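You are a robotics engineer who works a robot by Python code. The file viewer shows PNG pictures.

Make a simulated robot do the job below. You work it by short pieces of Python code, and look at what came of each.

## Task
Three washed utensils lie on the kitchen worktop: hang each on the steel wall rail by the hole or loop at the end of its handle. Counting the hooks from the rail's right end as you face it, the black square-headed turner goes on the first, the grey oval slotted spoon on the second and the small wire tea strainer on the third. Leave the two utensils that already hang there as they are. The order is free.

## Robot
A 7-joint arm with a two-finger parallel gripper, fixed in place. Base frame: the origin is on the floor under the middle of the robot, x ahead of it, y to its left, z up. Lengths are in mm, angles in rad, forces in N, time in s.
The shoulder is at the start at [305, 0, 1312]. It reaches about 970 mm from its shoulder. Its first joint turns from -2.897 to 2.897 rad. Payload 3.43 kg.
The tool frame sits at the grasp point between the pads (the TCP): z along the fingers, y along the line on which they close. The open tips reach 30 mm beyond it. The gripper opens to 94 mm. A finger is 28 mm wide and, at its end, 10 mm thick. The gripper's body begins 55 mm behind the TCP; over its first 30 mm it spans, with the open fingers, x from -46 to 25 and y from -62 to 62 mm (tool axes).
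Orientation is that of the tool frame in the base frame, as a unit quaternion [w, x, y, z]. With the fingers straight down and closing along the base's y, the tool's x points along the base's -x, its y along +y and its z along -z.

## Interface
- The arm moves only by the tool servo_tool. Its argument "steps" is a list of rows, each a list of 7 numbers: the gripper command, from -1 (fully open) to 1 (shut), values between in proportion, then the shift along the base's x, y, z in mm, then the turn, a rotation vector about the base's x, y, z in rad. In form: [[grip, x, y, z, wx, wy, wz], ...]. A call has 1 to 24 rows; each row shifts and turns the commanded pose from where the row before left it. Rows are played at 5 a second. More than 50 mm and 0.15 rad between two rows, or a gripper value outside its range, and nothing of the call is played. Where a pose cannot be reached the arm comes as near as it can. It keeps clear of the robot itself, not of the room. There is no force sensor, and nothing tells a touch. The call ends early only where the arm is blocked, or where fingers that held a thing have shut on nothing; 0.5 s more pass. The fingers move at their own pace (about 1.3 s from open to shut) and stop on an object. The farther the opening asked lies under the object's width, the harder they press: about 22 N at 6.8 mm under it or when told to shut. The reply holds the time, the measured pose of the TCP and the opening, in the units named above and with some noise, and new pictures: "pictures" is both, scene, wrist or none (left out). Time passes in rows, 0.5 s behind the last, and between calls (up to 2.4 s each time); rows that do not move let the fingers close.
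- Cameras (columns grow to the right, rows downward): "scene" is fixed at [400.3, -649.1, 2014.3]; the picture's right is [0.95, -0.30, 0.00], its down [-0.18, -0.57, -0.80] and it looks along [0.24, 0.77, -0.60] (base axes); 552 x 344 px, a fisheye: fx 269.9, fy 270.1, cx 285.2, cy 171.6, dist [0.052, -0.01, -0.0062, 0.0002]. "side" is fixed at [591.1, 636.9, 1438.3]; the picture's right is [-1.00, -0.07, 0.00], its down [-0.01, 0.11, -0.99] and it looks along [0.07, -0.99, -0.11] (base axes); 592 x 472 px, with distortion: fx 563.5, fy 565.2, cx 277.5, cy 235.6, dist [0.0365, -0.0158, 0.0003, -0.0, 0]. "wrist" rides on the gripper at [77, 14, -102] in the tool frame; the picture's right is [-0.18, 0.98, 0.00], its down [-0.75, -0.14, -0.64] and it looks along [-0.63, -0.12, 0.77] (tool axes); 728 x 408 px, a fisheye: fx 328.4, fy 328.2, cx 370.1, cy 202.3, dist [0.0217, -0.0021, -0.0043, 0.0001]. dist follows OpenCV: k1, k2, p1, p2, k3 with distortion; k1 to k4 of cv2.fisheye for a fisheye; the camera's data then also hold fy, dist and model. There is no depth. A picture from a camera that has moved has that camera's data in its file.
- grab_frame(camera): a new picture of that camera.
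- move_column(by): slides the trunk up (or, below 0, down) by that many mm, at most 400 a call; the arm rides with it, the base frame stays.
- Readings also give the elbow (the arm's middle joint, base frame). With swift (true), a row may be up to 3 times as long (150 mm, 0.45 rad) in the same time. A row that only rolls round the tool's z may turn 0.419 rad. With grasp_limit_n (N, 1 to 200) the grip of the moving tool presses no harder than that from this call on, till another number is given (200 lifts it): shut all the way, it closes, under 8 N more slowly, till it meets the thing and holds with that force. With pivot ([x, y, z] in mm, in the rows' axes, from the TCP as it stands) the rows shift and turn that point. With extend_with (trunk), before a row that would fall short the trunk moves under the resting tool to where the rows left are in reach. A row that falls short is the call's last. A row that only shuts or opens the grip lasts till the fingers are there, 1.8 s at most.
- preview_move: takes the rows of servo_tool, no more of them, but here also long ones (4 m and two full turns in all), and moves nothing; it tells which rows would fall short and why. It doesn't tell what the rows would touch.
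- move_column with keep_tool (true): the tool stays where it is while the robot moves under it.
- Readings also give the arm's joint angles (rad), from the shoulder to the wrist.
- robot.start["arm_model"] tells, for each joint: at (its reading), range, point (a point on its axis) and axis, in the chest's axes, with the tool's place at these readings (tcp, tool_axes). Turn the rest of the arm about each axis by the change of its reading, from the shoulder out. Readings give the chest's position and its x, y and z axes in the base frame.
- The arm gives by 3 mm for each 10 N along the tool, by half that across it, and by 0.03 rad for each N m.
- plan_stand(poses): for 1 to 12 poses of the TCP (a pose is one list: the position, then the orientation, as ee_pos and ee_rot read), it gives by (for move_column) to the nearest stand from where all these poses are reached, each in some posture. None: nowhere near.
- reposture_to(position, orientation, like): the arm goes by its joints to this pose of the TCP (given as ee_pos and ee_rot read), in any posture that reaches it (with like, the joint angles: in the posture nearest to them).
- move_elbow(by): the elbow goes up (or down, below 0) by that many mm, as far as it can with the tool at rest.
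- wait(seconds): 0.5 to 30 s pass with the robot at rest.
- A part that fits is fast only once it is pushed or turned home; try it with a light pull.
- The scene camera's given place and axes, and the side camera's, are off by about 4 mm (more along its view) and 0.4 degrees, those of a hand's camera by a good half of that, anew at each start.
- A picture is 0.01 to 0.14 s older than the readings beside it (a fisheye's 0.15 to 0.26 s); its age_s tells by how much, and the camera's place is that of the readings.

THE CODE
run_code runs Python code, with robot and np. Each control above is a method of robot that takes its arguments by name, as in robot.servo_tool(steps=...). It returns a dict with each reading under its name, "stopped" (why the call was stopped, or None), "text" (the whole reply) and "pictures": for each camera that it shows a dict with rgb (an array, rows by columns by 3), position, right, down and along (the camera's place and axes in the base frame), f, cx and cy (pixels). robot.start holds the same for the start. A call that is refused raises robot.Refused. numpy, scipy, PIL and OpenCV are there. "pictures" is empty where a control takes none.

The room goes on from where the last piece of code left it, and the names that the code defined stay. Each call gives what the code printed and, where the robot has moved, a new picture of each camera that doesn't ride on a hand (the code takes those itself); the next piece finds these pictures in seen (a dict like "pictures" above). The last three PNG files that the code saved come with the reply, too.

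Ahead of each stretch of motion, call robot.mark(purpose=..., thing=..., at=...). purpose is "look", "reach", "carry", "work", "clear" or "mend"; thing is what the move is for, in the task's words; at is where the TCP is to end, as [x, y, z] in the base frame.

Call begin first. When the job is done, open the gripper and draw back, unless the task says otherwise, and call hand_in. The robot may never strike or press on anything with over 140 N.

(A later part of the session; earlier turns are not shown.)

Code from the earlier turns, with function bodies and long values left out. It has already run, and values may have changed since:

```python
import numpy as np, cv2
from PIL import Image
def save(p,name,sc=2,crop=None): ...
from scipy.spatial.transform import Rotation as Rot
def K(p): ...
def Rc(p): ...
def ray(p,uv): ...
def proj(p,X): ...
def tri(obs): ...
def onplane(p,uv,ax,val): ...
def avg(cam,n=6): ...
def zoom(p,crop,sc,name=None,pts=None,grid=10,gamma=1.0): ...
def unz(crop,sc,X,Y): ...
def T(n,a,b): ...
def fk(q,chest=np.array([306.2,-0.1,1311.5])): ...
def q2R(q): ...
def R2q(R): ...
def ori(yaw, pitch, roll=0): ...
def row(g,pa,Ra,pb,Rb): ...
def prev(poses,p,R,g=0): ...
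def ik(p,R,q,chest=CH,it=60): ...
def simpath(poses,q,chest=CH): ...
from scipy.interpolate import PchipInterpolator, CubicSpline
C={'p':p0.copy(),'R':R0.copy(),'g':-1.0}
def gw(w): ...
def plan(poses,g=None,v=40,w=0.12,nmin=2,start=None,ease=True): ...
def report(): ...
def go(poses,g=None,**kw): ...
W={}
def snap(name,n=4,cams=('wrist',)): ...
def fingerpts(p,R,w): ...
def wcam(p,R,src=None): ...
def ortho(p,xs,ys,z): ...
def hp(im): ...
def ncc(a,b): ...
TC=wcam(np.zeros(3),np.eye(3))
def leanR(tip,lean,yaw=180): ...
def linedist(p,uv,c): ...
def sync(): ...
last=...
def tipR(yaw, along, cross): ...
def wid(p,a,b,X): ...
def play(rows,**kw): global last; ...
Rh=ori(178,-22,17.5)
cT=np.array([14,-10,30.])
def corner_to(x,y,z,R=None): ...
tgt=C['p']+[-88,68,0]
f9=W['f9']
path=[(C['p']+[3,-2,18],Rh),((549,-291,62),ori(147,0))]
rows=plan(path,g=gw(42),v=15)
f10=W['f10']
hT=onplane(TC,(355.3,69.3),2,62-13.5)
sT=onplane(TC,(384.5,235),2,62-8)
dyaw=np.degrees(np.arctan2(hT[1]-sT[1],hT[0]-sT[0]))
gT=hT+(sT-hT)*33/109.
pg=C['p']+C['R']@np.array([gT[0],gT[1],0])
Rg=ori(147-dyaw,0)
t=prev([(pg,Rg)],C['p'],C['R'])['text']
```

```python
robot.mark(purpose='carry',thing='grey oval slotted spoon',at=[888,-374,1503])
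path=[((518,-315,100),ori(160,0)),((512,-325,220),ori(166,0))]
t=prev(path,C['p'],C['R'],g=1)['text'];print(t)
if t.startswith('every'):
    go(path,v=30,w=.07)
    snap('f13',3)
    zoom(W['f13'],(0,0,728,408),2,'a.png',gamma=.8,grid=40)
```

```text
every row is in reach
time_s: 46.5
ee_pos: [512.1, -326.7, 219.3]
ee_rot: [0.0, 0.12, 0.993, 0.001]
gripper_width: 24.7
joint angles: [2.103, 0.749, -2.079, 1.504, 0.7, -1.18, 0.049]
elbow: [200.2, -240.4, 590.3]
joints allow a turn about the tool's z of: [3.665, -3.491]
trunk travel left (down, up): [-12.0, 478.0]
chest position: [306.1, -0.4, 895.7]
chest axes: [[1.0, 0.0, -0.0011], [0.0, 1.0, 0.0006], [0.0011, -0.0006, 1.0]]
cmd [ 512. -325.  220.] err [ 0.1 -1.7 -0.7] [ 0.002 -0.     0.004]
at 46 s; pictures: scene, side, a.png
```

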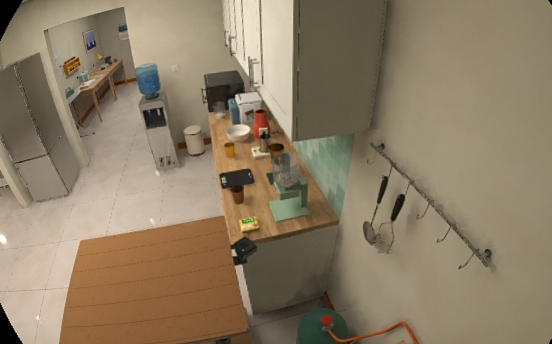

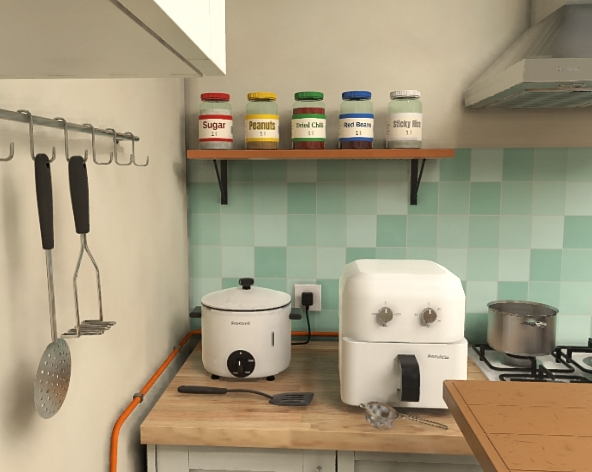

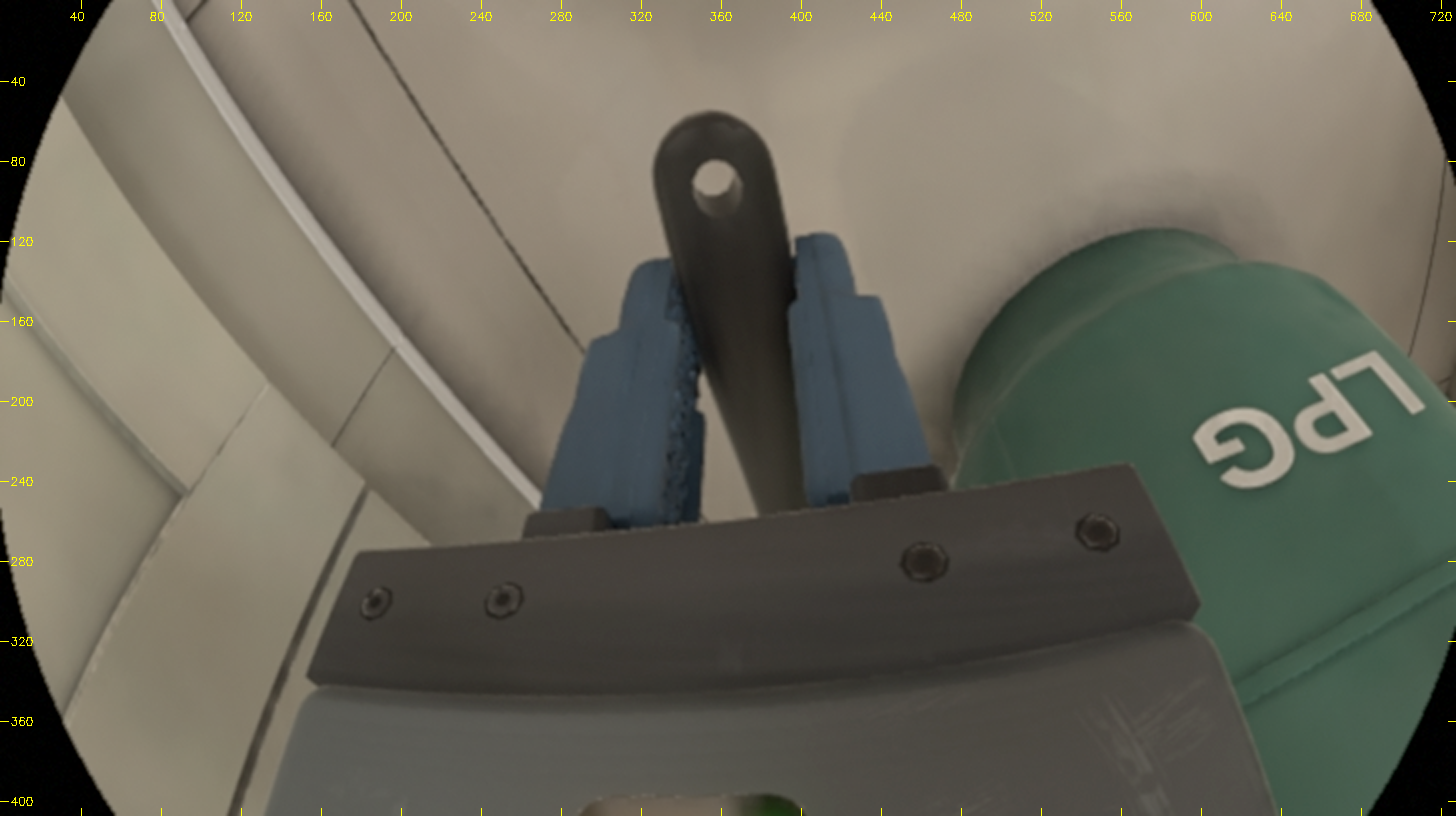

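```python
last=robot.move_column(by=400);print(last['text'])
if not last['stopped']:
    last=robot.move_column(by=72);print(last['text'])
sync()
snap('f14',3)
zoom(W['f14'],(0,0,728,408),2,'a.png',gamma=.8,grid=40)
CH=np.array(last['chest position'])+[0,0,-3]
qc=np.array(last['joint angles'])
holeT=np.array([32.5,0,24.])
def at(h,phi,yaw=0):
    R=ori(yaw,phi);return (np.array(h,float)-R@holeT,R)
for mid in (90,270):
    simpath([((560,-330,1050),ori(170,5)),((660,-400,1300),ori(mid,25)),at((860,-374,1490),35),at((926,-374,1486),12),at((926,-374,1462),12),at((930,-374,1455),50),at((940,-374,1452),85)],qc,CH)
    print()
```

```text
time_s: 52.0
ee_pos: [513.5, -325.6, 619.1]
ee_rot: [0.0, 0.12, 0.993, 0.001]
gripper_width: 24.7
joint angles: [2.101, 0.752, -2.082, 1.508, 0.702, -1.18, 0.052]
elbow: [199.4, -243.1, 987.6]
trunk travel left (down, up): [-412.0, 78.0]
chest position: [306.0, -1.4, 1296.3]
chest axes: [[1.0, 0.0, -0.0011], [0.0, 1.0, 0.0006], [0.0011, -0.0006, 1.0]]
time_s: 53.4
ee_pos: [513.6, -327.3, 691.4]
ee_rot: [0.0, 0.12, 0.993, 0.0]
gripper_width: 24.7
joint angles: [2.1, 0.752, -2.082, 1.504, 0.702, -1.178, 0.052]
elbow: [204.9, -245.9, 1061.4]
trunk travel left (down, up): [-484.0, 6.0]
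chest position: [306.2, -0.6, 1367.4]
chest axes: [[1.0, 0.0, -0.0011], [0.0, 1.0, 0.0006], [0.0011, -0.0006, 1.0]]
(560, -330, 1050) [ 1.9   1.1  -1.56  2.11  1.19 -1.9   0.34] 0.0 elbow [ 226. -353. 1183.]
(660, -400, 1300) [ 1.53  1.4  -1.03  1.48  1.83 -2.1   1.67] 0.0 elbow [ 355. -399. 1318.]
[ 819.612 -374.    1491.018] [ 1.38  1.72 -0.97  1.46  1.59 -1.58  3.27] 0.0 elbow [ 410. -382. 1449.]
[ 889.22  -374.    1502.718] [ 0.95  1.94 -1.2   0.71  1.58 -1.89  2.98] 0.0 elbow [ 548. -280. 1526.]
[ 889.22  -374.    1478.718] [ 0.99  1.9  -1.19  0.81  1.59 -1.86  3.03] 0.0 elbow [ 540. -296. 1509.]
[ 890.724 -374.    1445.53 ] [ 1.34  1.58 -1.01  1.51  1.41 -1.27  3.29] 0.0 elbow [ 428. -385. 1389.]
[ 913.259 -374.    1421.715] [ 1.38  1.21 -0.97  1.72  1.06 -0.71  3.29] 0.0 elbow [ 407. -373. 1245.]

(560, -330, 1050) [ 1.9   1.1  -1.56  2.11  1.19 -1.9   0.34] 0.0 elbow [ 226. -353. 1183.]
(660, -400, 1300) [ 1.63  1.68 -1.34  1.96  1.34 -1.87 -1.31] 0.0 elbow [ 318. -401. 1419.]
[ 819.612 -374.    1491.018] [ 1.4   1.75 -1.01  1.46  1.63 -1.54 -3.01] 0.0 elbow [ 403. -381. 1459.]
[ 889.22  -374.    1502.718] [ 0.96  1.96 -1.24  0.71  1.63 -1.87 -3.31] 0.0 elbow [ 546. -280. 1530.]
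[ 889.22  -374.    1478.718] [ 1.    1.91 -1.23  0.81  1.63 -1.84 -3.26] 0.0 elbow [ 537. -296. 1514.]
[ 890.724 -374.    1445.53 ] [ 1.36  1.61 -1.06  1.51  1.45 -1.23 -2.99] 0.0 elbow [ 421. -386. 1400.]
[ 913.259 -374.    1421.715] [ 1.41  1.24 -1.02  1.72  1.06 -0.67 -2.96] 0.0 elbow [ 400. -378. 1256.]
at 53 s; pictures: scene, side, a.png
```

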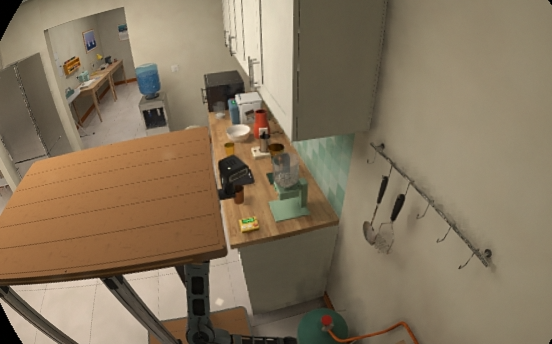

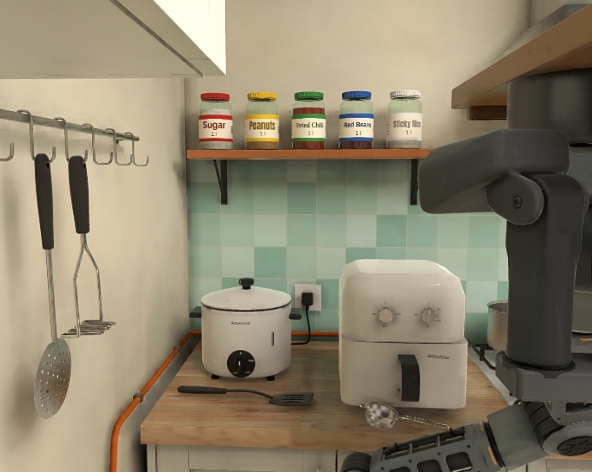

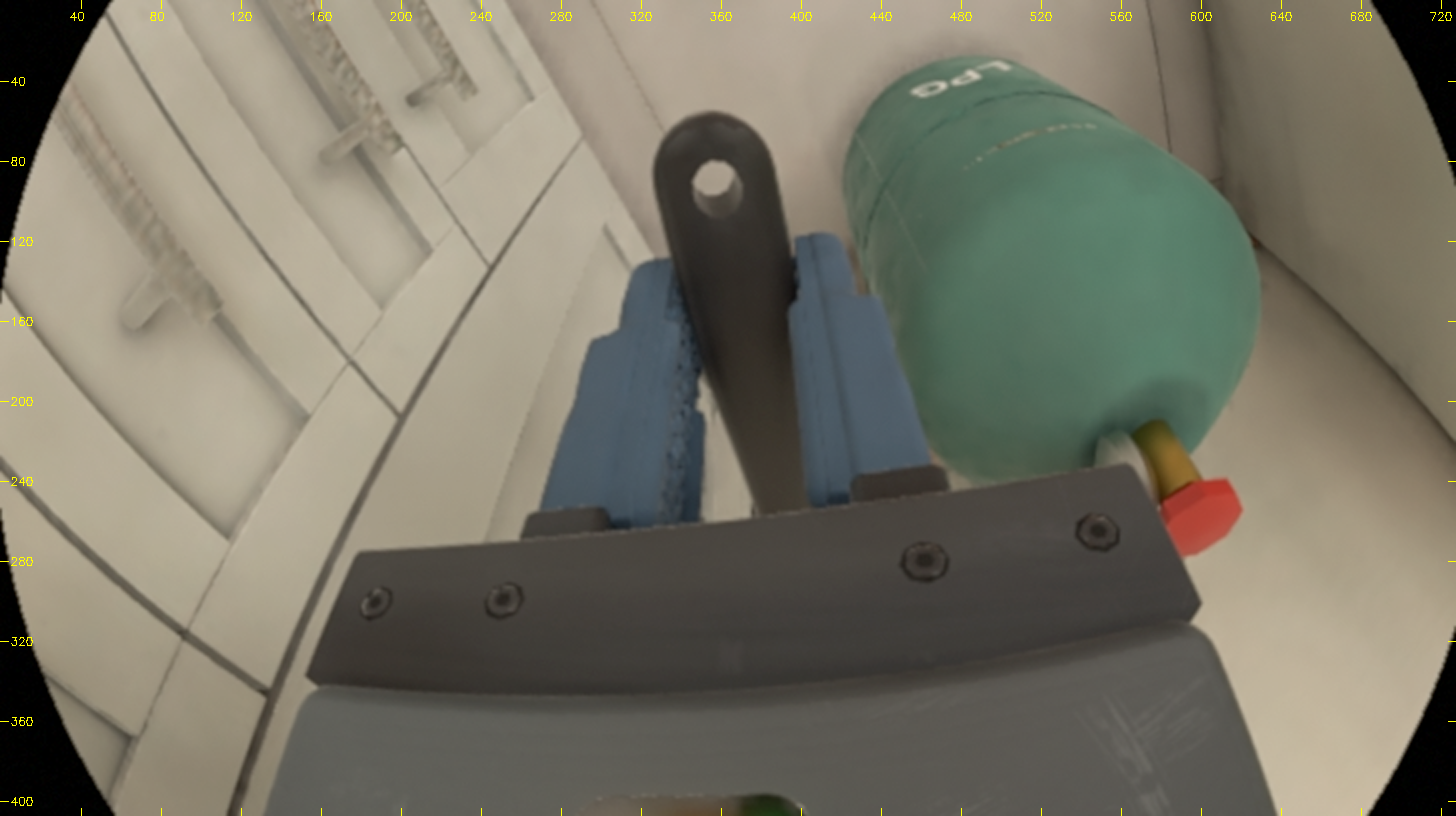

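```python
def simrows(rows,q,p,R,chest,verbose=True,pts_=((-288,0,24),)):
    out=[]
    p=p.copy()
    for r_ in rows:
        for k in range(4):
            p=p+np.array(r_[1:4])/4;R=Rot.from_rotvec(np.array(r_[4:])/4).as_matrix()@R
            q,e=ik(p,R,q,chest)
        out.append(q)
        if verbose: print(p.round(),q.round(2),'el',fk(q,chest)[2][3][0].round(),'head',[(p+R@np.array(a)).round() for a in pts_])
    return np.array(out)
pB,RB=at((835,-374,1490),40)
qB,e=ik(pB,RB,[1.45,1.72,-1.05,1.6,-1.55,1.5,0.13],CH);print(qB,e)
qM,e=ik(np.array([545,-320,900.]),ori(170,0),qc,CH);print(qM)
def jpath(qs,n=40):
    qs=np.array(qs);t=np.r_[0,np.cumsum(np.linalg.norm(np.diff(qs,axis=0),axis=1))];f=PchipInterpolator(t,qs)
    return [fk(q,CH)[:2] for q in f(np.linspace(0,t[-1],n+1)[1:])]
poses=jpath([qc,qM,qB])
rowsC=plan(poses,v=45,w=.13);print(len(rowsC))
_=simrows(rowsC,qc,C['p'],C['R'],CH)
```

```text
[ 1.493  1.705 -0.978  1.592 -1.519  1.468  0.162] 1.6122820864377874e-05
[ 2.063  0.942 -1.871  2.001  0.884 -1.6    0.201]
43
[ 519. -325.  713.] [ 2.09  0.77 -2.06  1.56  0.73 -1.24  0.07] el [ 200. -249. 1064.] head [array([ 799., -393.,  688.])]
[ 530. -318.  756.] [ 2.09  0.81 -2.02  1.68  0.77 -1.33  0.1 ] el [ 196. -260. 1075.] head [array([ 810., -384.,  729.])]
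[ 539. -311.  800.] [ 2.08  0.84 -1.99  1.79  0.82 -1.43  0.14] el [ 193. -271. 1086.] head [array([ 820., -371.,  772.])]
[ 543. -305.  844.] [ 2.08  0.88 -1.95  1.9   0.86 -1.51  0.18] el [ 190. -282. 1099.] head [array([ 826., -358.,  816.])]
[ 545. -310.  888.] [ 2.07  0.93 -1.9   1.99  0.88 -1.58  0.2 ] el [ 187. -296. 1115.] head [array([ 828., -360.,  862.])]
[ 547. -344.  918.] [ 2.05  0.98 -1.83  2.    0.88 -1.6   0.2 ] el [ 186. -309. 1132.] head [array([ 830., -398.,  900.])]
[ 553. -378.  946.] [ 2.04  1.02 -1.77  2.    0.86 -1.59  0.2 ] el [ 186. -320. 1148.] head [array([ 836., -437.,  942.])]
[ 562. -410.  976.] [ 2.02  1.06 -1.72  2.    0.84 -1.57  0.19] el [ 188. -331. 1163.] head [array([ 844., -471.,  989.])]
[ 574. -440. 1008.] [ 2.    1.1  -1.66  2.    0.8  -1.55  0.19] el [ 190. -341. 1178.] head [array([ 855., -499., 1041.])]
[ 588. -467. 1042.] [ 1.98  1.13 -1.61  2.    0.76 -1.51  0.18] el [ 194. -349. 1192.] head [array([ 867., -520., 1095.])]
[ 603. -490. 1077.] [ 1.97  1.16 -1.57  1.99  0.71 -1.47  0.18] el [ 198. -357. 1206.] head [array([ 879., -534., 1152.])]
[ 620. -511. 1113.] [ 1.95  1.19 -1.52  1.99  0.66 -1.42  0.17] el [ 203. -363. 1218.] head [array([ 890., -541., 1210.])]
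[ 637. -528. 1151.] [ 1.93  1.22 -1.48  1.98  0.6  -1.36  0.16] el [ 208. -369. 1229.] head [array([ 901., -540., 1268.])]
[ 654. -541. 1190.] [ 1.91  1.24 -1.45  1.98  0.55 -1.3   0.16] el [ 214. -374. 1240.] head [array([ 910., -532., 1325.])]
[ 672. -551. 1230.] [ 1.89  1.26 -1.41  1.97  0.49 -1.23  0.15] el [ 220. -379. 1250.] head [array([ 917., -517., 1379.])]
[ 688. -557. 1271.] [ 1.87  1.29 -1.37  1.96  0.43 -1.16  0.14] el [ 227. -383. 1260.] head [array([ 922., -496., 1430.])]
[ 704. -558. 1311.] [ 1.85  1.3  -1.34  1.96  0.37 -1.08  0.13] el [ 233. -387. 1268.] head [array([ 924., -469., 1476.])]
[ 719. -556. 1350.] [ 1.83  1.32 -1.31  1.94  0.31 -1.    0.11] el [ 239. -390. 1277.] head [array([ 924., -439., 1516.])]
[ 733. -550. 1388.] [ 1.81  1.34 -1.28  1.94  0.26 -0.92  0.1 ] el [ 246. -393. 1284.] head [array([ 922., -404., 1550.])]
[ 745. -540. 1424.] [ 1.79  1.36 -1.25  1.93  0.2  -0.84  0.09] el [ 253. -395. 1292.] head [array([ 918., -367., 1577.])]
[ 756. -528. 1458.] [ 1.78  1.37 -1.23  1.92  0.15 -0.75  0.07] el [ 259. -397. 1299.] head [array([ 912., -328., 1597.])]
[ 766. -512. 1490.] [ 1.76  1.39 -1.21  1.91  0.1  -0.66  0.05] el [ 266. -399. 1306.] head [array([ 905., -289., 1611.])]
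[ 775. -494. 1518.] [ 1.74  1.41 -1.19  1.89  0.05 -0.57  0.03] el [ 272. -401. 1314.] head [array([ 896., -251., 1616.])]
[ 782. -474. 1543.] [ 1.73  1.43 -1.17  1.88  0.01 -0.47  0.01] el [ 277. -402. 1323.] head [array([ 887., -214., 1615.])]
[ 789. -452. 1564.] [ 1.71  1.45 -1.16  1.87 -0.03 -0.38 -0.02] el [ 282. -403. 1332.] head [array([ 876., -180., 1607.])]
[ 795. -430. 1581.] [ 1.7   1.47 -1.15  1.86 -0.06 -0.28 -0.05] el [ 287. -404. 1341.] head [array([ 865., -149., 1593.])]
[ 800. -407. 1595.] [ 1.69  1.5  -1.14  1.84 -0.09 -0.19 -0.07] el [ 290. -405. 1354.] head [array([ 854., -124., 1573.])]
[ 805. -385. 1604.] [ 1.69  1.53 -1.14  1.83 -0.12 -0.09 -0.1 ] el [ 293. -405. 1367.] head [array([ 843., -104., 1548.])]
[ 809. -363. 1608.] [ 1.68  1.57 -1.15  1.82 -0.15 -0.   -0.13] el [ 295. -405. 1380.] head [array([ 832.,  -89., 1519.])]
[ 812. -344. 1609.] [ 1.68  1.61 -1.16  1.8  -0.18  0.08 -0.16] el [ 296. -404. 1396.] head [array([ 821.,  -82., 1488.])]
[ 816. -327. 1608.] [ 1.68  1.65 -1.18  1.79 -0.2   0.17 -0.18] el [ 296. -402. 1414.] head [array([ 809.,  -81., 1456.])]
[ 819. -312. 1602.] [ 1.68  1.7  -1.2   1.77 -0.23  0.25 -0.21] el [ 296. -400. 1432.] head [array([ 798.,  -87., 1422.])]
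[ 821. -301. 1593.] [ 1.69  1.76 -1.23  1.76 -0.26  0.32 -0.23] el [ 295. -396. 1453.] head [array([ 785.,  -99., 1390.])]
[ 823. -294. 1582.] [ 1.69  1.81 -1.26  1.74 -0.3   0.39 -0.25] el [ 295. -390. 1473.] head [array([ 772., -118., 1359.])]
[ 825. -290. 1570.] [ 1.69  1.87 -1.29  1.73 -0.33  0.45 -0.26] el [ 294. -384. 1494.] head [array([ 758., -141., 1332.])]
[ 826. -292. 1557.] [ 1.7   1.93 -1.33  1.71 -0.37  0.51 -0.28] el [ 294. -376. 1517.] head [array([ 742., -170., 1308.])]
[ 826. -296. 1543.] [ 1.7   1.99 -1.37  1.69 -0.4   0.56 -0.29] el [ 295. -366. 1538.] head [array([ 724., -201., 1289.])]
[ 824. -304. 1530.] [ 1.7   2.06 -1.42  1.68 -0.44  0.61 -0.29] el [ 296. -354. 1562.] head [array([ 705., -234., 1276.])]
[ 821. -315. 1517.] [ 1.7   2.13 -1.47  1.66 -0.48  0.65 -0.29] el [ 298. -342. 1583.] head [array([ 683., -269., 1268.])]
[ 816. -330. 1506.] [ 1.7   2.2  -1.53  1.64 -0.52  0.69 -0.28] el [ 301. -327. 1604.] head [array([ 658., -302., 1266.])]
[ 809. -346. 1497.] [ 1.69  2.27 -1.59  1.62 -0.56  0.73 -0.26] el [ 305. -312. 1624.] head [array([ 632., -333., 1269.])]
[ 800. -364. 1490.] [ 1.68  2.33 -1.65  1.6  -0.61  0.77 -0.24] el [ 311. -296. 1642.] head [array([ 604., -360., 1278.])]
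[ 795. -374. 1487.] [ 1.67  2.36 -1.68  1.59 -0.63  0.79 -0.23] el [ 314. -289. 1650.] head [array([ 589., -374., 1284.])]
at 53 s; pictures: none, as the robot has not moved
```

```python
def evalj(qa,qb,pts_=((-288,0,24),(-240,36,24),(-240,-36,24),(45,0,24),(0,0,0))):
    T_=[fk(qa+(qb-qa)*t,CH) for t in np.linspace(0,1,41)]
    A=np.array([[p+R@np.array(a) for a in pts_] for p,R,J in T_]);tc=A[:,-1]
    u=(tc[-1]-tc[0]);L=np.linalg.norm(u);u/=L;s_=np.clip((tc-tc[0])@u,0,L)
    return A.reshape(-1,3).min(0).round(),A.reshape(-1,3).max(0).round(),np.linalg.norm(tc-tc[0]-s_[:,None]*u,axis=1).max().round()
for pa in [(513,-327,691),(505,-330,900),(500,-350,1020),(500,-400,1060)]:
  qa,_=ik(np.array(pa,float),ori(168,0 if pa[2]<1000 else -15),qc,CH)
  for hb,ph in [((800,-374,1490),40),((770,-340,1490),45),((760,-330,1500),55)]:
    pB,RB=at(hb,ph);qb,e=ik(pB,RB,[1.6,1.75,-1.1,1.8,-1.55,1.5,0.13],CH)
    print(pa,hb,qa.round(2),qb.round(2),evalj(qa,qb),proj(wcam(pB,RB),[[926,-374,1472],[926,-274,1472],[926,-474,1472]]).round().tolist())
```

```text
(513, -327, 691) (800, -374, 1490) [ 2.09  0.76 -2.08  1.5   0.71 -1.18  0.03] [ 1.59  1.72 -0.98  1.68 -1.46  1.44  0.17] (array([ 469., -629.,  667.]), array([ 902., -190., 1498.]), np.float64(250.0)) [[335.0, -85.0], [189.0, -35.0], [497.0, -100.0]]
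(513, -327, 691) (770, -340, 1490) [ 2.09  0.76 -2.08  1.5   0.71 -1.18  0.03] [ 1.67  1.67 -0.94  1.88 -1.48  1.38  0.28] (array([ 469., -612.,  667.]), array([ 898., -152., 1499.]), np.float64(255.0)) [[386.0, -103.0], [244.0, -68.0], [525.0, -107.0]]
(513, -327, 691) (760, -330, 1500) [ 2.09  0.76 -2.08  1.5   0.71 -1.18  0.03] [ 1.73  1.58 -0.9   2.   -1.57  1.26  0.33] (array([ 469., -604.,  667.]), array([ 898., -139., 1510.]), np.float64(252.0)) [[403.0, -68.0], [276.0, -41.0], [526.0, -72.0]]
(505, -330, 900) (800, -374, 1490) [ 2.18  0.98 -1.92  2.04  0.89 -1.57  0.18] [ 1.59  1.72 -0.98  1.68 -1.46  1.44  0.17] (array([ 461., -577.,  876.]), array([ 890., -126., 1498.]), np.float64(196.0)) [[335.0, -85.0], [189.0, -35.0], [497.0, -100.0]]
(505, -330, 900) (770, -340, 1490) [ 2.18  0.98 -1.92  2.04  0.89 -1.57  0.18] [ 1.67  1.67 -0.94  1.88 -1.48  1.38  0.28] (array([ 461., -559.,  876.]), array([ 880.,  -87., 1499.]), np.float64(199.0)) [[386.0, -103.0], [244.0, -68.0], [525.0, -107.0]]
(505, -330, 900) (760, -330, 1500) [ 2.18  0.98 -1.92  2.04  0.89 -1.57  0.18] [ 1.73  1.58 -0.9   2.   -1.57  1.26  0.33] (array([ 461., -552.,  876.]), array([ 875.,  -75., 1510.]), np.float64(197.0)) [[403.0, -68.0], [276.0, -41.0], [526.0, -72.0]]
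(500, -350, 1020) (800, -374, 1490) [ 2.31  1.09 -1.75  2.26  1.05 -1.49  0.16] [ 1.59  1.72 -0.98  1.68 -1.46  1.44  0.17] (array([ 464., -553.,  985.]), array([ 831., -102., 1514.]), np.float64(153.0)) [[335.0, -85.0], [189.0, -35.0], [497.0, -100.0]]
(500, -350, 1020) (770, -340, 1490) [ 2.31  1.09 -1.75  2.26  1.05 -1.49  0.16] [ 1.67  1.67 -0.94  1.88 -1.48  1.38  0.28] (array([ 464., -535.,  985.]), array([ 822.,  -64., 1536.]), np.float64(156.0)) [[386.0, -103.0], [244.0, -68.0], [525.0, -107.0]]
(500, -350, 1020) (760, -330, 1500) [ 2.31  1.09 -1.75  2.26  1.05 -1.49  0.16] [ 1.73  1.58 -0.9   2.   -1.57  1.26  0.33] (array([ 464., -529.,  985.]), array([ 818.,  -52., 1546.]), np.float64(155.0)) [[403.0, -68.0], [276.0, -41.0], [526.0, -72.0]]
(500, -400, 1060) (800, -374, 1490) [ 2.25  1.16 -1.61  2.16  1.18 -1.51  0.09] [ 1.59  1.72 -0.98  1.68 -1.46  1.44  0.17] (array([ 464., -586., 1025.]), array([ 833., -110., 1559.]), np.float64(163.0)) [[335.0, -85.0], [189.0, -35.0], [497.0, -100.0]]
(500, -400, 1060) (770, -340, 1490) [ 2.25  1.16 -1.61  2.16  1.18 -1.51  0.09] [ 1.67  1.67 -0.94  1.88 -1.48  1.38  0.28] (array([ 464., -568., 1025.]), array([ 824.,  -72., 1578.]), np.float64(168.0)) [[386.0, -103.0], [244.0, -68.0], [525.0, -107.0]]
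(500, -400, 1060) (760, -330, 1500) [ 2.25  1.16 -1.61  2.16  1.18 -1.51  0.09] [ 1.73  1.58 -0.9   2.   -1.57  1.26  0.33] (array([ 464., -562., 1025.]), array([ 820.,  -61., 1584.]), np.float64(167.0)) [[403.0, -68.0], [276.0, -41.0], [526.0, -72.0]]
at 53 s; pictures: none, as the robot has not moved
```

```python
pa=np.array([555,-355,1020.]);Ra=ori(168,-12)
qa=simpath([(pa,Ra)],qc,CH)
pB,RB=at((790,-374,1498),38);qb,e=ik(pB,RB,[1.6,1.75,-1.1,1.8,-1.55,1.5,0.13],CH)
print(qb,evalj(qa,qb))
t=prev([(pa,Ra)],C['p'],C['R'],g=1)['text'];print(t)
if t.startswith('every'):
    go([(pa,Ra)],v=45)
    qa=np.array(last['joint angles']);print(evalj(qa,qb))
    for t in np.linspace(0,1,11):
        p,R,J=fk(qa+(qb-qa)*t,CH);print(p.round(),(p+R@[-288,0,24]).round(),J[3][0].round())
    snap('c0',3,('wrist','side'));zoom(W['c0_side'],(170,300,400,440),6,'a.png',gamma=.8)
```

```text
[ 555. -355. 1020.] [ 2.11  1.05 -1.66  2.16  1.04 -1.58  0.22] 0.0 elbow [ 160. -319. 1162.]
[ 1.597  1.746 -0.974  1.658 -1.423  1.485  0.163] (array([ 517., -552.,  987.]), array([ 884.,  -94., 1547.]), np.float64(157.0))
every row is in reach
time_s: 56.2
ee_pos: [552.7, -355.4, 1020.5]
ee_rot: [0.103, 0.104, 0.989, -0.013]
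gripper_width: 24.7
joint angles: [2.119, 1.051, -1.667, 2.166, 1.031, -1.578, 0.225]
elbow: [155.5, -317.2, 1165.2]
joints allow a turn about the tool's z of: [3.142, -3.665]
trunk travel left (down, up): [-484.0, 6.0]
chest position: [306.1, -0.8, 1367.5]
chest axes: [[1.0, 0.0, -0.001], [0.0, 1.0, 0.0007], [0.001, -0.0007, 1.0]]
cmd [ 555. -355. 1020.] err [-2.3 -0.4  0.5] [-0.004  0.002 -0.001]
(array([ 514., -552.,  986.]), array([ 881.,  -94., 1545.]), np.float64(157.0))
[ 552. -355. 1019.] [ 832. -415. 1056.] [ 156. -317. 1162.]
[ 617. -441. 1082.] [ 871. -474. 1216.] [ 166. -338. 1189.]
[ 673. -499. 1181.] [ 881. -452. 1376.] [ 179. -355. 1217.]
[ 716. -514. 1294.] [ 866. -364. 1490.] [ 193. -371. 1246.]
[ 748. -486. 1396.] [ 833. -246. 1532.] [ 210. -384. 1276.]
[ 767. -431. 1466.] [ 790. -145. 1500.] [ 228. -393. 1306.]
[ 777. -371. 1499.] [ 743.  -96. 1418.] [ 247. -400. 1337.]
[ 781. -329. 1500.] [ 696. -114. 1327.] [ 266. -403. 1367.]
[ 779. -318. 1488.] [ 649. -189. 1265.] [ 287. -403. 1398.]
[ 770. -337. 1482.] [ 597. -288. 1256.] [ 307. -400. 1428.]
[ 750. -374. 1497.] [ 537. -374. 1301.] [ 326. -394. 1458.]
at 56 s; pictures: scene, side, a.png
```

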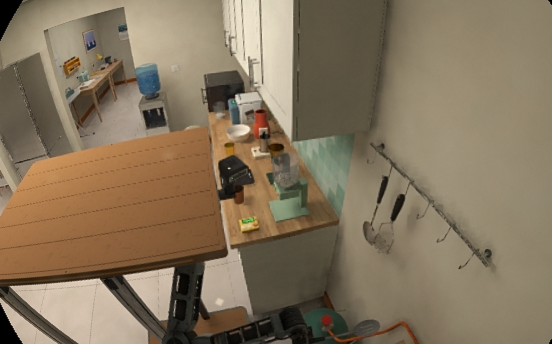

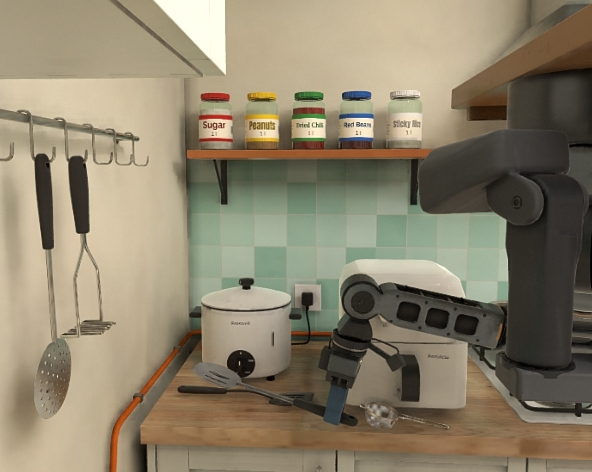

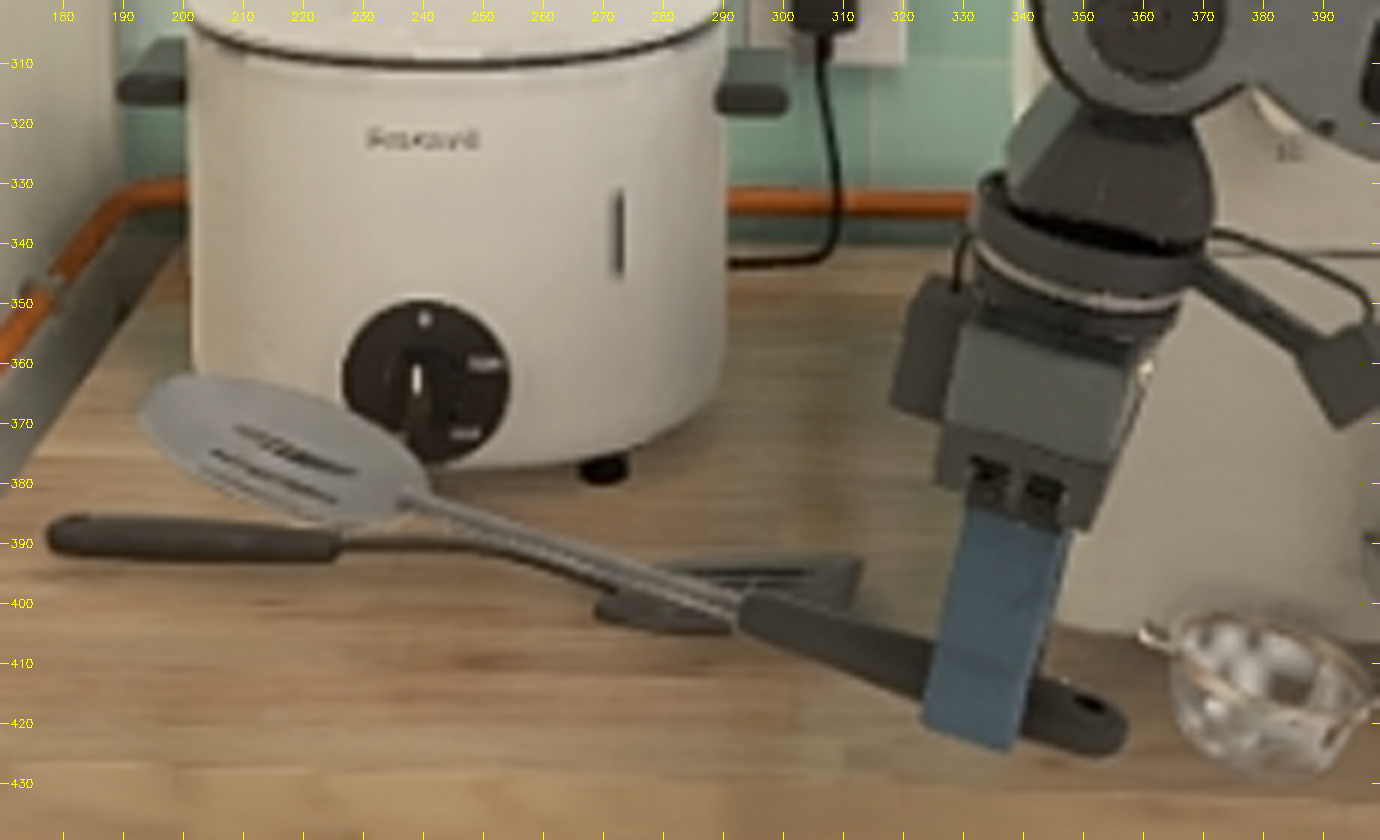

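```python
last=robot.reposture_to(position=pB.tolist(),orientation=[float(v) for v in R2q(RB)],like=qb.tolist())
C['p']=pB.copy();C['R']=RB.copy();report()
snap('c1',4,('wrist','side'));zoom(W['c1_side'],(90,60,380,280),5,'a.png',gamma=.8);zoom(W['c1'],(0,0,728,408),2,'b.png',grid=40)
```

```text
Traceback (most recent call last):
  File "code42", line 2, in <module>
    last=robot.reposture_to(position=pB.tolist(),orientation=[float(v) for v in R2q(RB)],like=qb.tolist())
Refused: it found no way there; nothing moved
at 56 s; pictures: scene, side
```

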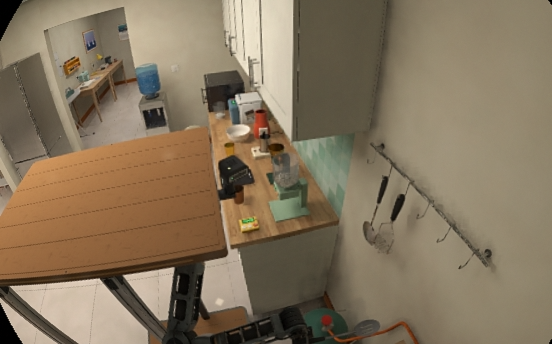

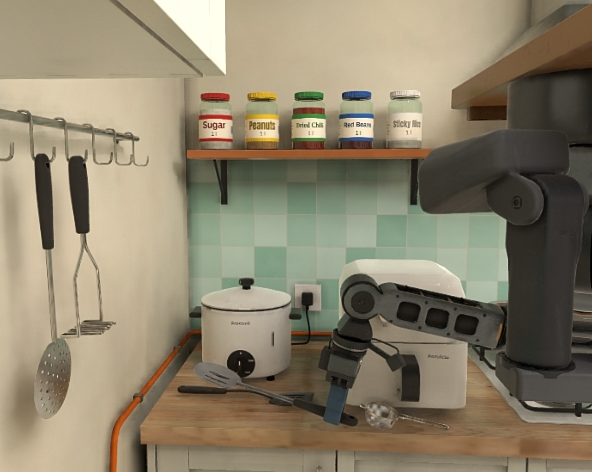

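```python
qc=np.array(last['joint angles'])
hang=[at((926,-374,1486),12),at((926,-374,1462),12),at((930,-374,1455),50),at((940,-374,1452),88)]
res=[]
for qm in ([1.95,1.2,-1.3,2.0,0.6,0,0.2],[1.95,1.1,-1.2,2.0,0.0,0,0.2],[1.95,1.05,-1.1,2.0,-0.5,0,0.2],[1.9,1.05,-1.1,2.0,-0.5,0,0.8],[1.9,1.05,-1.1,2.0,0,0,-0.6]):
    poses=jpath([qc,qm,qb])
    rows=plan(poses,v=45,w=.13)
    Q=simrows(rows,qc,C['p'],C['R'],CH,False)
    hd=np.array([p+R@[-288,0,24] for p,R in poses])
    print(qm,len(rows),Q[-1].round(2),'maxstep',np.abs(np.diff(Q,axis=0)).max().round(2),hd.min(0).round(),hd.max(0).round())
    simpath(hang,Q[-1],CH)
    print(prev(poses[1::2]+hang,C['p'],C['R'],g=1)['text'])
```

```text
[1.95, 1.2, -1.3, 2.0, 0.6, 0, 0.2] 39 [ 1.77  2.55 -1.79  1.66 -0.29  0.76 -0.49] maxstep 0.22 [ 505. -451. 1108.] [ 873.  -72. 1678.]
[ 889.22  -374.    1502.718] [ 0.9   2.27 -2.23  0.71 -0.6   1.56 -0.34] 0.0 elbow [ 530. -234. 1607.]
[ 889.22  -374.    1478.718] [ 0.94  2.27 -2.22  0.81 -0.59  1.48 -0.32] 0.0 elbow [ 520. -241. 1609.]
[ 890.724 -374.    1445.53 ] [ 1.41  2.34 -1.97  1.51 -0.49  0.48 -0.34] 0.0 elbow [ 389. -291. 1634.]
[ 914.88  -374.    1420.357] [ 1.53  1.92 -1.76  1.72 -0.69 -0.23 -0.54] 0.0 elbow [ 358. -379. 1497.]
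would fall short: row 21, 22, 23 (row 21: joint 7 at its end (1 is at the shoulder); short by 92.0 mm and 0.297 rad; another posture of the arm reaches the last pose; with extend_with the robot looks for a place from which the rows are in reach)
[1.95, 1.1, -1.2, 2.0, 0.0, 0, 0.2] 37 [ 1.8   2.44 -1.65  1.66 -0.5   0.81 -0.33] maxstep 0.11 [ 537. -475. 1107.] [ 862.  -91. 1615.]
[ 889.22  -374.    1502.718] [ 0.93  2.23 -2.09  0.71 -0.72  1.59 -0.3 ] 0.0 elbow [ 529. -244. 1599.]
[ 889.22  -374.    1478.718] [ 0.97  2.23 -2.08  0.81 -0.71  1.52 -0.27] 0.0 elbow [ 518. -253. 1599.]
[ 890.724 -374.    1445.53 ] [ 1.44  2.27 -1.86  1.51 -0.69  0.53 -0.2 ] 0.0 elbow [ 382. -309. 1616.]
[ 914.88  -374.    1420.357] [ 1.51  2.   -1.85  1.72 -0.85 -0.29 -0.3 ] 0.0 elbow [ 363. -369. 1522.]
would fall short: row 20 (row 20: the arm would meet the robot's body; short by 13.0 mm and 0.122 rad; another posture of the arm reaches the last pose; with extend_with the robot looks for a place from which the rows are in reach)
[1.95, 1.05, -1.1, 2.0, -0.5, 0, 0.2] 37 [ 1.8   2.27 -1.48  1.66 -0.79  0.93 -0.13] maxstep 0.1 [ 537. -506. 1107.] [ 849. -146. 1598.]
[ 889.22  -374.    1502.718] [ 0.96  2.18 -1.89  0.71 -0.89  1.64 -0.25] 0.0 elbow [ 528. -256. 1586.]
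[ 889.22  -374.    1478.718] [ 1.    2.17 -1.88  0.81 -0.89  1.57 -0.22] 0.0 elbow [ 517. -267. 1583.]
[ 890.724 -374.    1445.53 ] [ 1.47  2.14 -1.69  1.51 -0.97  0.63 -0.03] 0.0 elbow [ 376. -336. 1580.]
[ 914.88  -374.    1420.357] [ 1.44  2.15 -2.04  1.72 -1.01 -0.44  0.01] 0.0 elbow [ 383. -339. 1572.]
every row is in reach
[1.9, 1.05, -1.1, 2.0, -0.5, 0, 0.8] 40 [ 1.8   2.27 -1.48  1.66 -0.79  0.93 -0.13] maxstep 0.11 [ 537. -564. 1108.] [ 842.  -94. 1691.]
[ 889.22  -374.    1502.718] [ 0.96  2.18 -1.89  0.71 -0.89  1.64 -0.25] 0.0 elbow [ 528. -256. 1586.]
[ 889.22  -374.    1478.718] [ 1.    2.17 -1.88  0.81 -0.89  1.57 -0.22] 0.0 elbow [ 517. -267. 1583.]
[ 890.724 -374.    1445.53 ] [ 1.47  2.14 -1.69  1.51 -0.97  0.63 -0.03] 0.0 elbow [ 376. -336. 1580.]
[ 914.88  -374.    1420.357] [ 1.44  2.15 -2.04  1.72 -1.01 -0.44  0.01] 0.0 elbow [ 383. -339. 1573.]
every row is in reach
[1.9, 1.05, -1.1, 2.0, 0, 0, -0.6] 39 [ 1.8   2.41 -1.63  1.66 -0.55  0.83 -0.29] maxstep 0.1 [ 537. -414. 1110.] [ 878. -153. 1483.]
[ 889.22  -374.    1502.718] [ 0.93  2.22 -2.05  0.71 -0.74  1.6  -0.29] 0.0 elbow [ 528. -245. 1597.]
[ 889.22  -374.    1478.718] [ 0.98  2.22 -2.05  0.81 -0.74  1.53 -0.26] 0.0 elbow [ 518. -255. 1597.]
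[ 890.724 -374.    1445.53 ] [ 1.45  2.25 -1.84  1.51 -0.73  0.54 -0.17] 0.0 elbow [ 381. -313. 1611.]
[ 914.88  -374.    1420.357] [ 1.5   2.02 -1.87  1.72 -0.89 -0.31 -0.25] 0.0 elbow [ 365. -365. 1529.]
every row is in reach
at 56 s; pictures: scene, side
```

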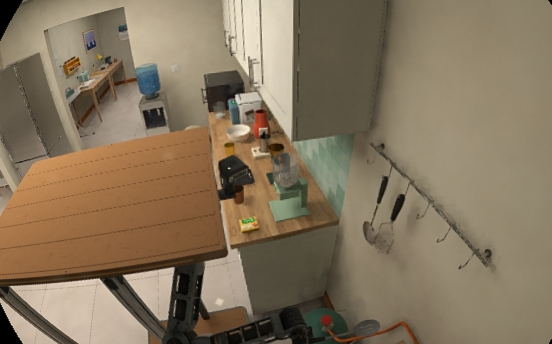

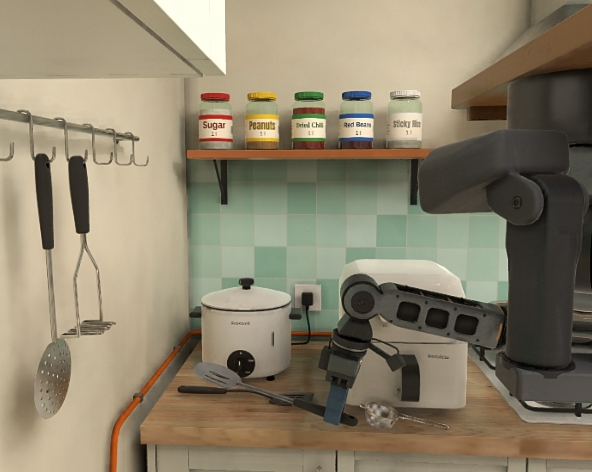

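```python
cands={}
for i,qm in enumerate(([1.95,1.05,-1.15,2.0,-0.8,0,0.2],[1.95,1.05,-1.15,2.0,-1.1,0,0.2],[1.95,1.0,-1.1,2.0,-1.1,0,0.2],[1.95,1.05,-1.2,2.0,-1.4,0,0.2],[1.9,1.15,-1.15,2.0,-1.3,0,0.2])):
    poses=jpath([qc,qm,qb]);poses[-1]=(pB,RB)
    rows=plan(poses,v=45,w=.13);cands[i]=(poses,rows)
    Q=simrows(rows,qc,C['p'],C['R'],CH,False)
    hd=np.array([p+R@[-288,0,24] for p,R in poses]);tc=np.array([p for p,R in poses])
    print(qm,len(rows),Q[-1].round(2),'maxstep',np.abs(np.diff(Q,axis=0)).max().round(2),hd.min(0).round(),hd.max(0).round(),tc.min(0).round(),tc.max(0).round())
    simpath(hang,Q[-1],CH)
    print(prev(poses[1::2]+hang,C['p'],C['R'],g=1)['text'])
_=simrows(cands[1][1],qc,C['p'],C['R'],CH)
```

```text
0.06] 0.0 elbow [ 376. -353. 1551.]
[ 914.88  -374.    1420.357] [ 1.54  1.56 -1.41  1.72 -2.32  0.27  0.76] 0.0 elbow [ 357. -402. 1369.]
every row is in reach
[1.95, 1.05, -1.15, 2.0, -1.1, 0, 0.2] 37 [ 1.7   1.93 -1.16  1.66 -1.22  1.26  0.1 ] maxstep 0.21 [ 537. -525. 1099.] [ 840. -228. 1520.] [ 563. -564. 1034.] [ 761. -374. 1497.]
[ 889.22  -374.    1502.718] [ 0.98  2.06 -1.52  0.71 -1.23  1.76 -0.19] 0.0 elbow [ 535. -273. 1556.]
[ 889.22  -374.    1478.718] [ 1.03  2.03 -1.52  0.81 -1.23  1.71 -0.14] 0.0 elbow [ 524. -288. 1546.]
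[ 890.724 -374.    1445.53 ] [ 1.45  1.84 -1.34  1.51 -1.43  0.95  0.15] 0.0 elbow [ 387. -379. 1481.]
[ 914.88  -374.    1420.357] [ 1.51  1.44 -1.29  1.72 -2.17  0.38  0.49] 0.0 elbow [ 366. -398. 1326.]
would fall short: row 20 (row 20: the arm would meet the robot's body; short by 7.0 mm and 0.052 rad; another posture of the arm reaches the last pose; with extend_with the robot looks for a place from which the rows are in reach)
[1.95, 1.0, -1.1, 2.0, -1.1, 0, 0.2] 38 [ 1.68  1.88 -1.12  1.66 -1.27  1.31  0.12] maxstep 0.23 [ 537. -532. 1102.] [ 841. -236. 1542.] [ 564. -571. 1035.] [ 759. -374. 1497.]
[ 889.22  -374.    1502.718] [ 0.98  2.04 -1.47  0.71 -1.28  1.78 -0.18] 0.0 elbow [ 537. -275. 1551.]
[ 889.22  -374.    1478.718] [ 1.02  2.01 -1.47  0.81 -1.28  1.73 -0.13] 0.0 elbow [ 526. -290. 1540.]
[ 890.724 -374.    1445.53 ] [ 1.44  1.79 -1.29  1.51 -1.48  1.    0.16] 0.0 elbow [ 392. -382. 1466.]
[ 914.88  -374.    1420.357] [ 1.5   1.4  -1.25  1.72 -2.15  0.42  0.42] 0.0 elbow [ 371. -396. 1311.]
would fall short: row 21 (row 21: the arm would meet the robot's body; short by 116.0 mm and 0.384 rad; another posture of the arm reaches the last pose; with extend_with the robot looks for a place from which the rows are in reach)
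[1.95, 1.05, -1.2, 2.0, -1.4, 0, 0.2] 38 [ 1.37  2.83 -2.49  1.66 -2.76 -0.78  2.13] maxstep 0.15 [ 537. -533. 1095.] [ 856. -271. 1481.] [ 561. -564. 1033.] [ 764. -374. 1497.]
[ 889.22  -374.    1502.718] [ 0.74  2.36 -2.75  0.71 -3.32 -1.5   2.65] 0.0 elbow [ 542. -200. 1625.]
[ 889.22  -374.    1478.718] [ 0.76  2.37 -2.75  0.81 -3.32 -1.42  2.66] 0.0 elbow [ 536. -201. 1630.]
[ 890.724 -374.    1445.53 ] [ 1.23  2.51 -2.35  1.51 -2.93 -0.45  2.27] 0.0 elbow [ 417. -235. 1675.]
[ 914.88  -374.    1420.357] [ 1.55  1.77 -1.61  1.72 -3.15  0.17  1.78] 0.0 elbow [ 352. -394. 1445.]
would fall short: row 20 (row 20: the arm would meet the robot's body; short by 15.0 mm and 0.105 rad; another posture of the arm reaches the last pose; with extend_with the robot looks for a place from which the rows are in reach)
[1.9, 1.15, -1.15, 2.0, -1.3, 0, 0.2] 38 [ 1.4   2.82 -2.46  1.66 -2.78 -0.78  2.15] maxstep 0.14 [ 537. -533. 1097.] [ 852. -248. 1514.] [ 562. -566. 1034.] [ 771. -374. 1502.]
[ 889.22  -374.    1502.718] [ 0.75  2.35 -2.72  0.71 -3.34 -1.5   2.66] 0.0 elbow [ 542. -201. 1625.]
[ 889.22  -374.    1478.718] [ 0.77  2.37 -2.72  0.81 -3.34 -1.42  2.67] 0.0 elbow [ 535. -203. 1630.]
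[ 890.724 -374.    1445.53 ] [ 1.24  2.5  -2.33  1.51 -2.96 -0.45  2.3 ] 0.0 elbow [ 415. -238. 1674.]
[ 914.88  -374.    1420.357] [ 1.55  1.78 -1.62  1.72 -3.19  0.17  1.82] 0.0 elbow [ 352. -394. 1447.]
would fall short: row 20 (row 20: the arm would meet the robot's body; short by 4.0 mm and 0.035 rad; another posture of the arm reaches the last pose; with extend_with the robot looks for a place from which the rows are in reach)
[ 558. -368. 1025.] [ 2.11  1.06 -1.66  2.16  0.99 -1.56  0.23] el [ 158. -319. 1164.] head [array([ 836., -429., 1073.])]
[ 565. -394. 1038.] [ 2.12  1.06 -1.64  2.17  0.88 -1.51  0.23] el [ 155. -320. 1167.] head [array([ 838., -457., 1108.])]
[ 573. -421. 1054.] [ 2.12  1.07 -1.63  2.16  0.78 -1.46  0.24] el [ 155. -322. 1171.] head [array([ 840., -481., 1146.])]
[ 580. -446. 1073.] [ 2.11  1.08 -1.61  2.16  0.68 -1.42  0.25] el [ 154. -324. 1174.] head [array([ 840., -500., 1187.])]
[ 585. -470. 1096.] [ 2.11  1.08 -1.59  2.16  0.58 -1.37  0.25] el [ 154. -325. 1176.] head [array([ 838., -514., 1228.])]
[ 590. -492. 1120.] [ 2.11  1.09 -1.57  2.16  0.47 -1.32  0.26] el [ 154. -327. 1179.] head [array([ 835., -523., 1270.])]
[ 594. -511. 1147.] [ 2.11  1.09 -1.55  2.15  0.37 -1.28  0.27] el [ 154. -328. 1181.] head [array([ 831., -526., 1312.])]
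[ 597. -528. 1176.] [ 2.11  1.1  -1.53  2.15  0.26 -1.23  0.27] el [ 155. -329. 1183.] head [array([ 826., -524., 1351.])]
[ 599. -542. 1206.] [ 2.1   1.1  -1.51  2.15  0.16 -1.18  0.28] el [ 155. -330. 1185.] head [array([ 821., -516., 1389.])]
[ 600. -552. 1236.] [ 2.1   1.1  -1.49  2.14  0.05 -1.13  0.28] el [ 156. -331. 1186.] head [array([ 815., -504., 1423.])]
[ 601. -560. 1268.] [ 2.1   1.1  -1.47  2.14 -0.06 -1.07  0.29] el [ 157. -333. 1188.] head [array([ 810., -487., 1453.])]
[ 602. -564. 1299.] [ 2.09  1.11 -1.45  2.13 -0.16 -1.01  0.29] el [ 158. -334. 1189.] head [array([ 806., -466., 1478.])]
[ 603. -564. 1329.] [ 2.08  1.11 -1.43  2.12 -0.27 -0.95  0.29] el [ 160. -335. 1190.] head [array([ 803., -442., 1498.])]
[ 605. -562. 1358.] [ 2.08  1.11 -1.41  2.11 -0.37 -0.89  0.3 ] el [ 161. -337. 1192.] head [array([ 801., -416., 1512.])]
[ 608. -556. 1385.] [ 2.07  1.11 -1.39  2.1  -0.48 -0.82  0.3 ] el [ 163. -338. 1194.] head [array([ 801., -388., 1519.])]
[ 611. -548. 1409.] [ 2.06  1.12 -1.37  2.1  -0.58 -0.75  0.31] el [ 165. -340. 1196.] head [array([ 802., -361., 1519.])]
[ 616. -537. 1430.] [ 2.06  1.12 -1.35  2.08 -0.69 -0.67  0.31] el [ 167. -342. 1198.] head [array([ 805., -334., 1512.])]
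[ 623. -525. 1447.] [ 2.05  1.12 -1.33  2.07 -0.79 -0.59  0.32] el [ 170. -344. 1200.] head [array([ 809., -310., 1498.])]
[ 631. -512. 1460.] [ 2.04  1.13 -1.31  2.06 -0.9  -0.5   0.34] el [ 172. -346. 1202.] head [array([ 813., -288., 1477.])]
[ 641. -498. 1468.] [ 2.03  1.13 -1.29  2.04 -1.01 -0.4   0.36] el [ 176. -348. 1203.] head [array([ 817., -269., 1450.])]
[ 653. -485. 1472.] [ 2.01  1.13 -1.27  2.03 -1.11 -0.29  0.38] el [ 181. -350. 1203.] head [array([ 819., -254., 1418.])]
[ 666. -472. 1470.] [ 1.99  1.1  -1.22  2.01 -1.24 -0.15  0.41] el [ 190. -350. 1195.] head [array([ 818., -242., 1381.])]
[ 680. -460. 1463.] [ 1.93  1.03 -1.12  1.99 -1.33  0.07  0.4 ] el [ 212. -344. 1172.] head [array([ 813., -233., 1343.])]
[ 693. -449. 1457.] [ 1.89  1.01 -1.06  1.98 -1.31  0.22  0.31] el [ 225. -345. 1169.] head [array([ 805., -229., 1308.])]
[ 706. -440. 1452.] [ 1.88  1.05 -1.05  1.95 -1.29  0.32  0.26] el [ 229. -353. 1182.] head [array([ 794., -229., 1276.])]
[ 718. -432. 1448.] [ 1.86  1.1  -1.06  1.93 -1.28  0.41  0.22] el [ 230. -363. 1201.] head [array([ 781., -233., 1248.])]
[ 729. -424. 1445.] [ 1.85  1.17 -1.07  1.91 -1.28  0.49  0.2 ] el [ 232. -373. 1224.] head [array([ 766., -241., 1225.])]
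[ 738. -418. 1443.] [ 1.84  1.23 -1.08  1.89 -1.28  0.56  0.18] el [ 234. -382. 1250.] head [array([ 748., -252., 1206.])]
[ 746. -413. 1442.] [ 1.83  1.31 -1.09  1.86 -1.28  0.63  0.17] el [ 237. -390. 1278.] head [array([ 728., -266., 1193.])]
[ 752. -408. 1442.] [ 1.82  1.38 -1.1   1.84 -1.28  0.71  0.15] el [ 241. -396. 1308.] head [array([ 707., -282., 1186.])]
[ 756. -403. 1444.] [ 1.8   1.46 -1.11  1.81 -1.28  0.78  0.15] el [ 246. -400. 1339.] head [array([ 683., -299., 1185.])]
[ 759. -399. 1448.] [ 1.79  1.54 -1.12  1.79 -1.27  0.86  0.14] el [ 252. -402. 1372.] head [array([ 659., -317., 1190.])]
[ 761. -395. 1455.] [ 1.77  1.63 -1.13  1.76 -1.27  0.94  0.13] el [ 260. -401. 1405.] head [array([ 633., -334., 1203.])]
[ 760. -391. 1463.] [ 1.75  1.71 -1.14  1.73 -1.26  1.03  0.13] el [ 268. -397. 1439.] head [array([ 607., -349., 1222.])]
[ 758. -385. 1475.] [ 1.73  1.8  -1.15  1.7  -1.25  1.12  0.12] el [ 277. -390. 1472.] head [array([ 579., -362., 1249.])]
[ 753. -378. 1489.] [ 1.71  1.89 -1.16  1.67 -1.23  1.21  0.11] el [ 286. -380. 1505.] head [array([ 551., -371., 1282.])]
[ 750. -374. 1497.] [ 1.7   1.93 -1.16  1.66 -1.22  1.26  0.1 ] el [ 291. -374. 1522.] head [array([ 537., -374., 1301.])]
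at 56 s; pictures: scene, side
```

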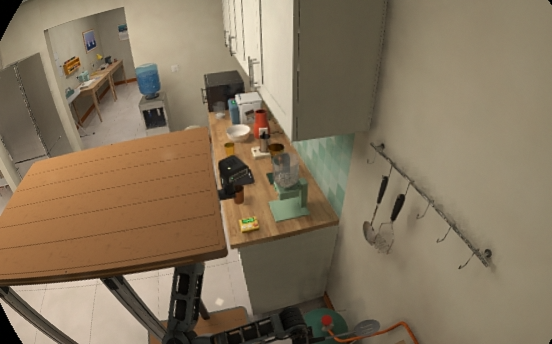

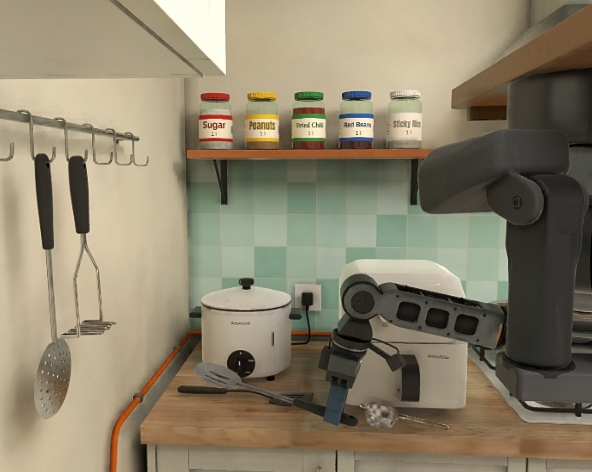

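```python
def boxd(P_,lo,hi): return np.linalg.norm(np.maximum(0,np.maximum(np.array(lo)-P_,P_-np.array(hi))),axis=-1)
handpts=np.array([(x,y,z) for x in (-46,25) for y in (-62,62) for z in (-55,-110)]+[(100,0,-110),(100,28,-110),(77,0,-95),(77,28,-95),(85,14,-140),(45,0,24),(0,0,30)],float)
poses=jpath([qc,[1.93,1.05,-1.15,2.0,-0.72,0,0.2],qb]);poses[-1]=(pB,RB)
A=np.array([p+handpts@R.T for p,R in poses]);cl=boxd(A,(265,-900,900),(532,-520,1250)).min();print('fryer clearance',cl,A.reshape(-1,3).max(0))
rows=plan(poses,v=48,w=.14);print(len(rows))
t=robot.preview_move(steps=rows[:24])['text'];t2=prev(poses[1::2]+hang,C['p'],C['R'],g=1)['text'];print(t,t2)
if cl>15 and t.startswith('every') and t2.startswith('every'):
    play(rows[:24])
    if not last['stopped'] and last['joint angles'][5]>0:
        play(rows[24:])
    snap('c1',4,('wrist','side'));zoom(W['c1_side'],(90,60,380,280),5,'a.png',gamma=.8);zoom(W['c1'],(0,0,728,408),2,'b.png',grid=40)
```

```text
fryer clearance 2.0728401365995524 [ 805.594 -299.765 1659.556]
34
every row is in reach every row is in reach
at 56 s; pictures: scene, side
```

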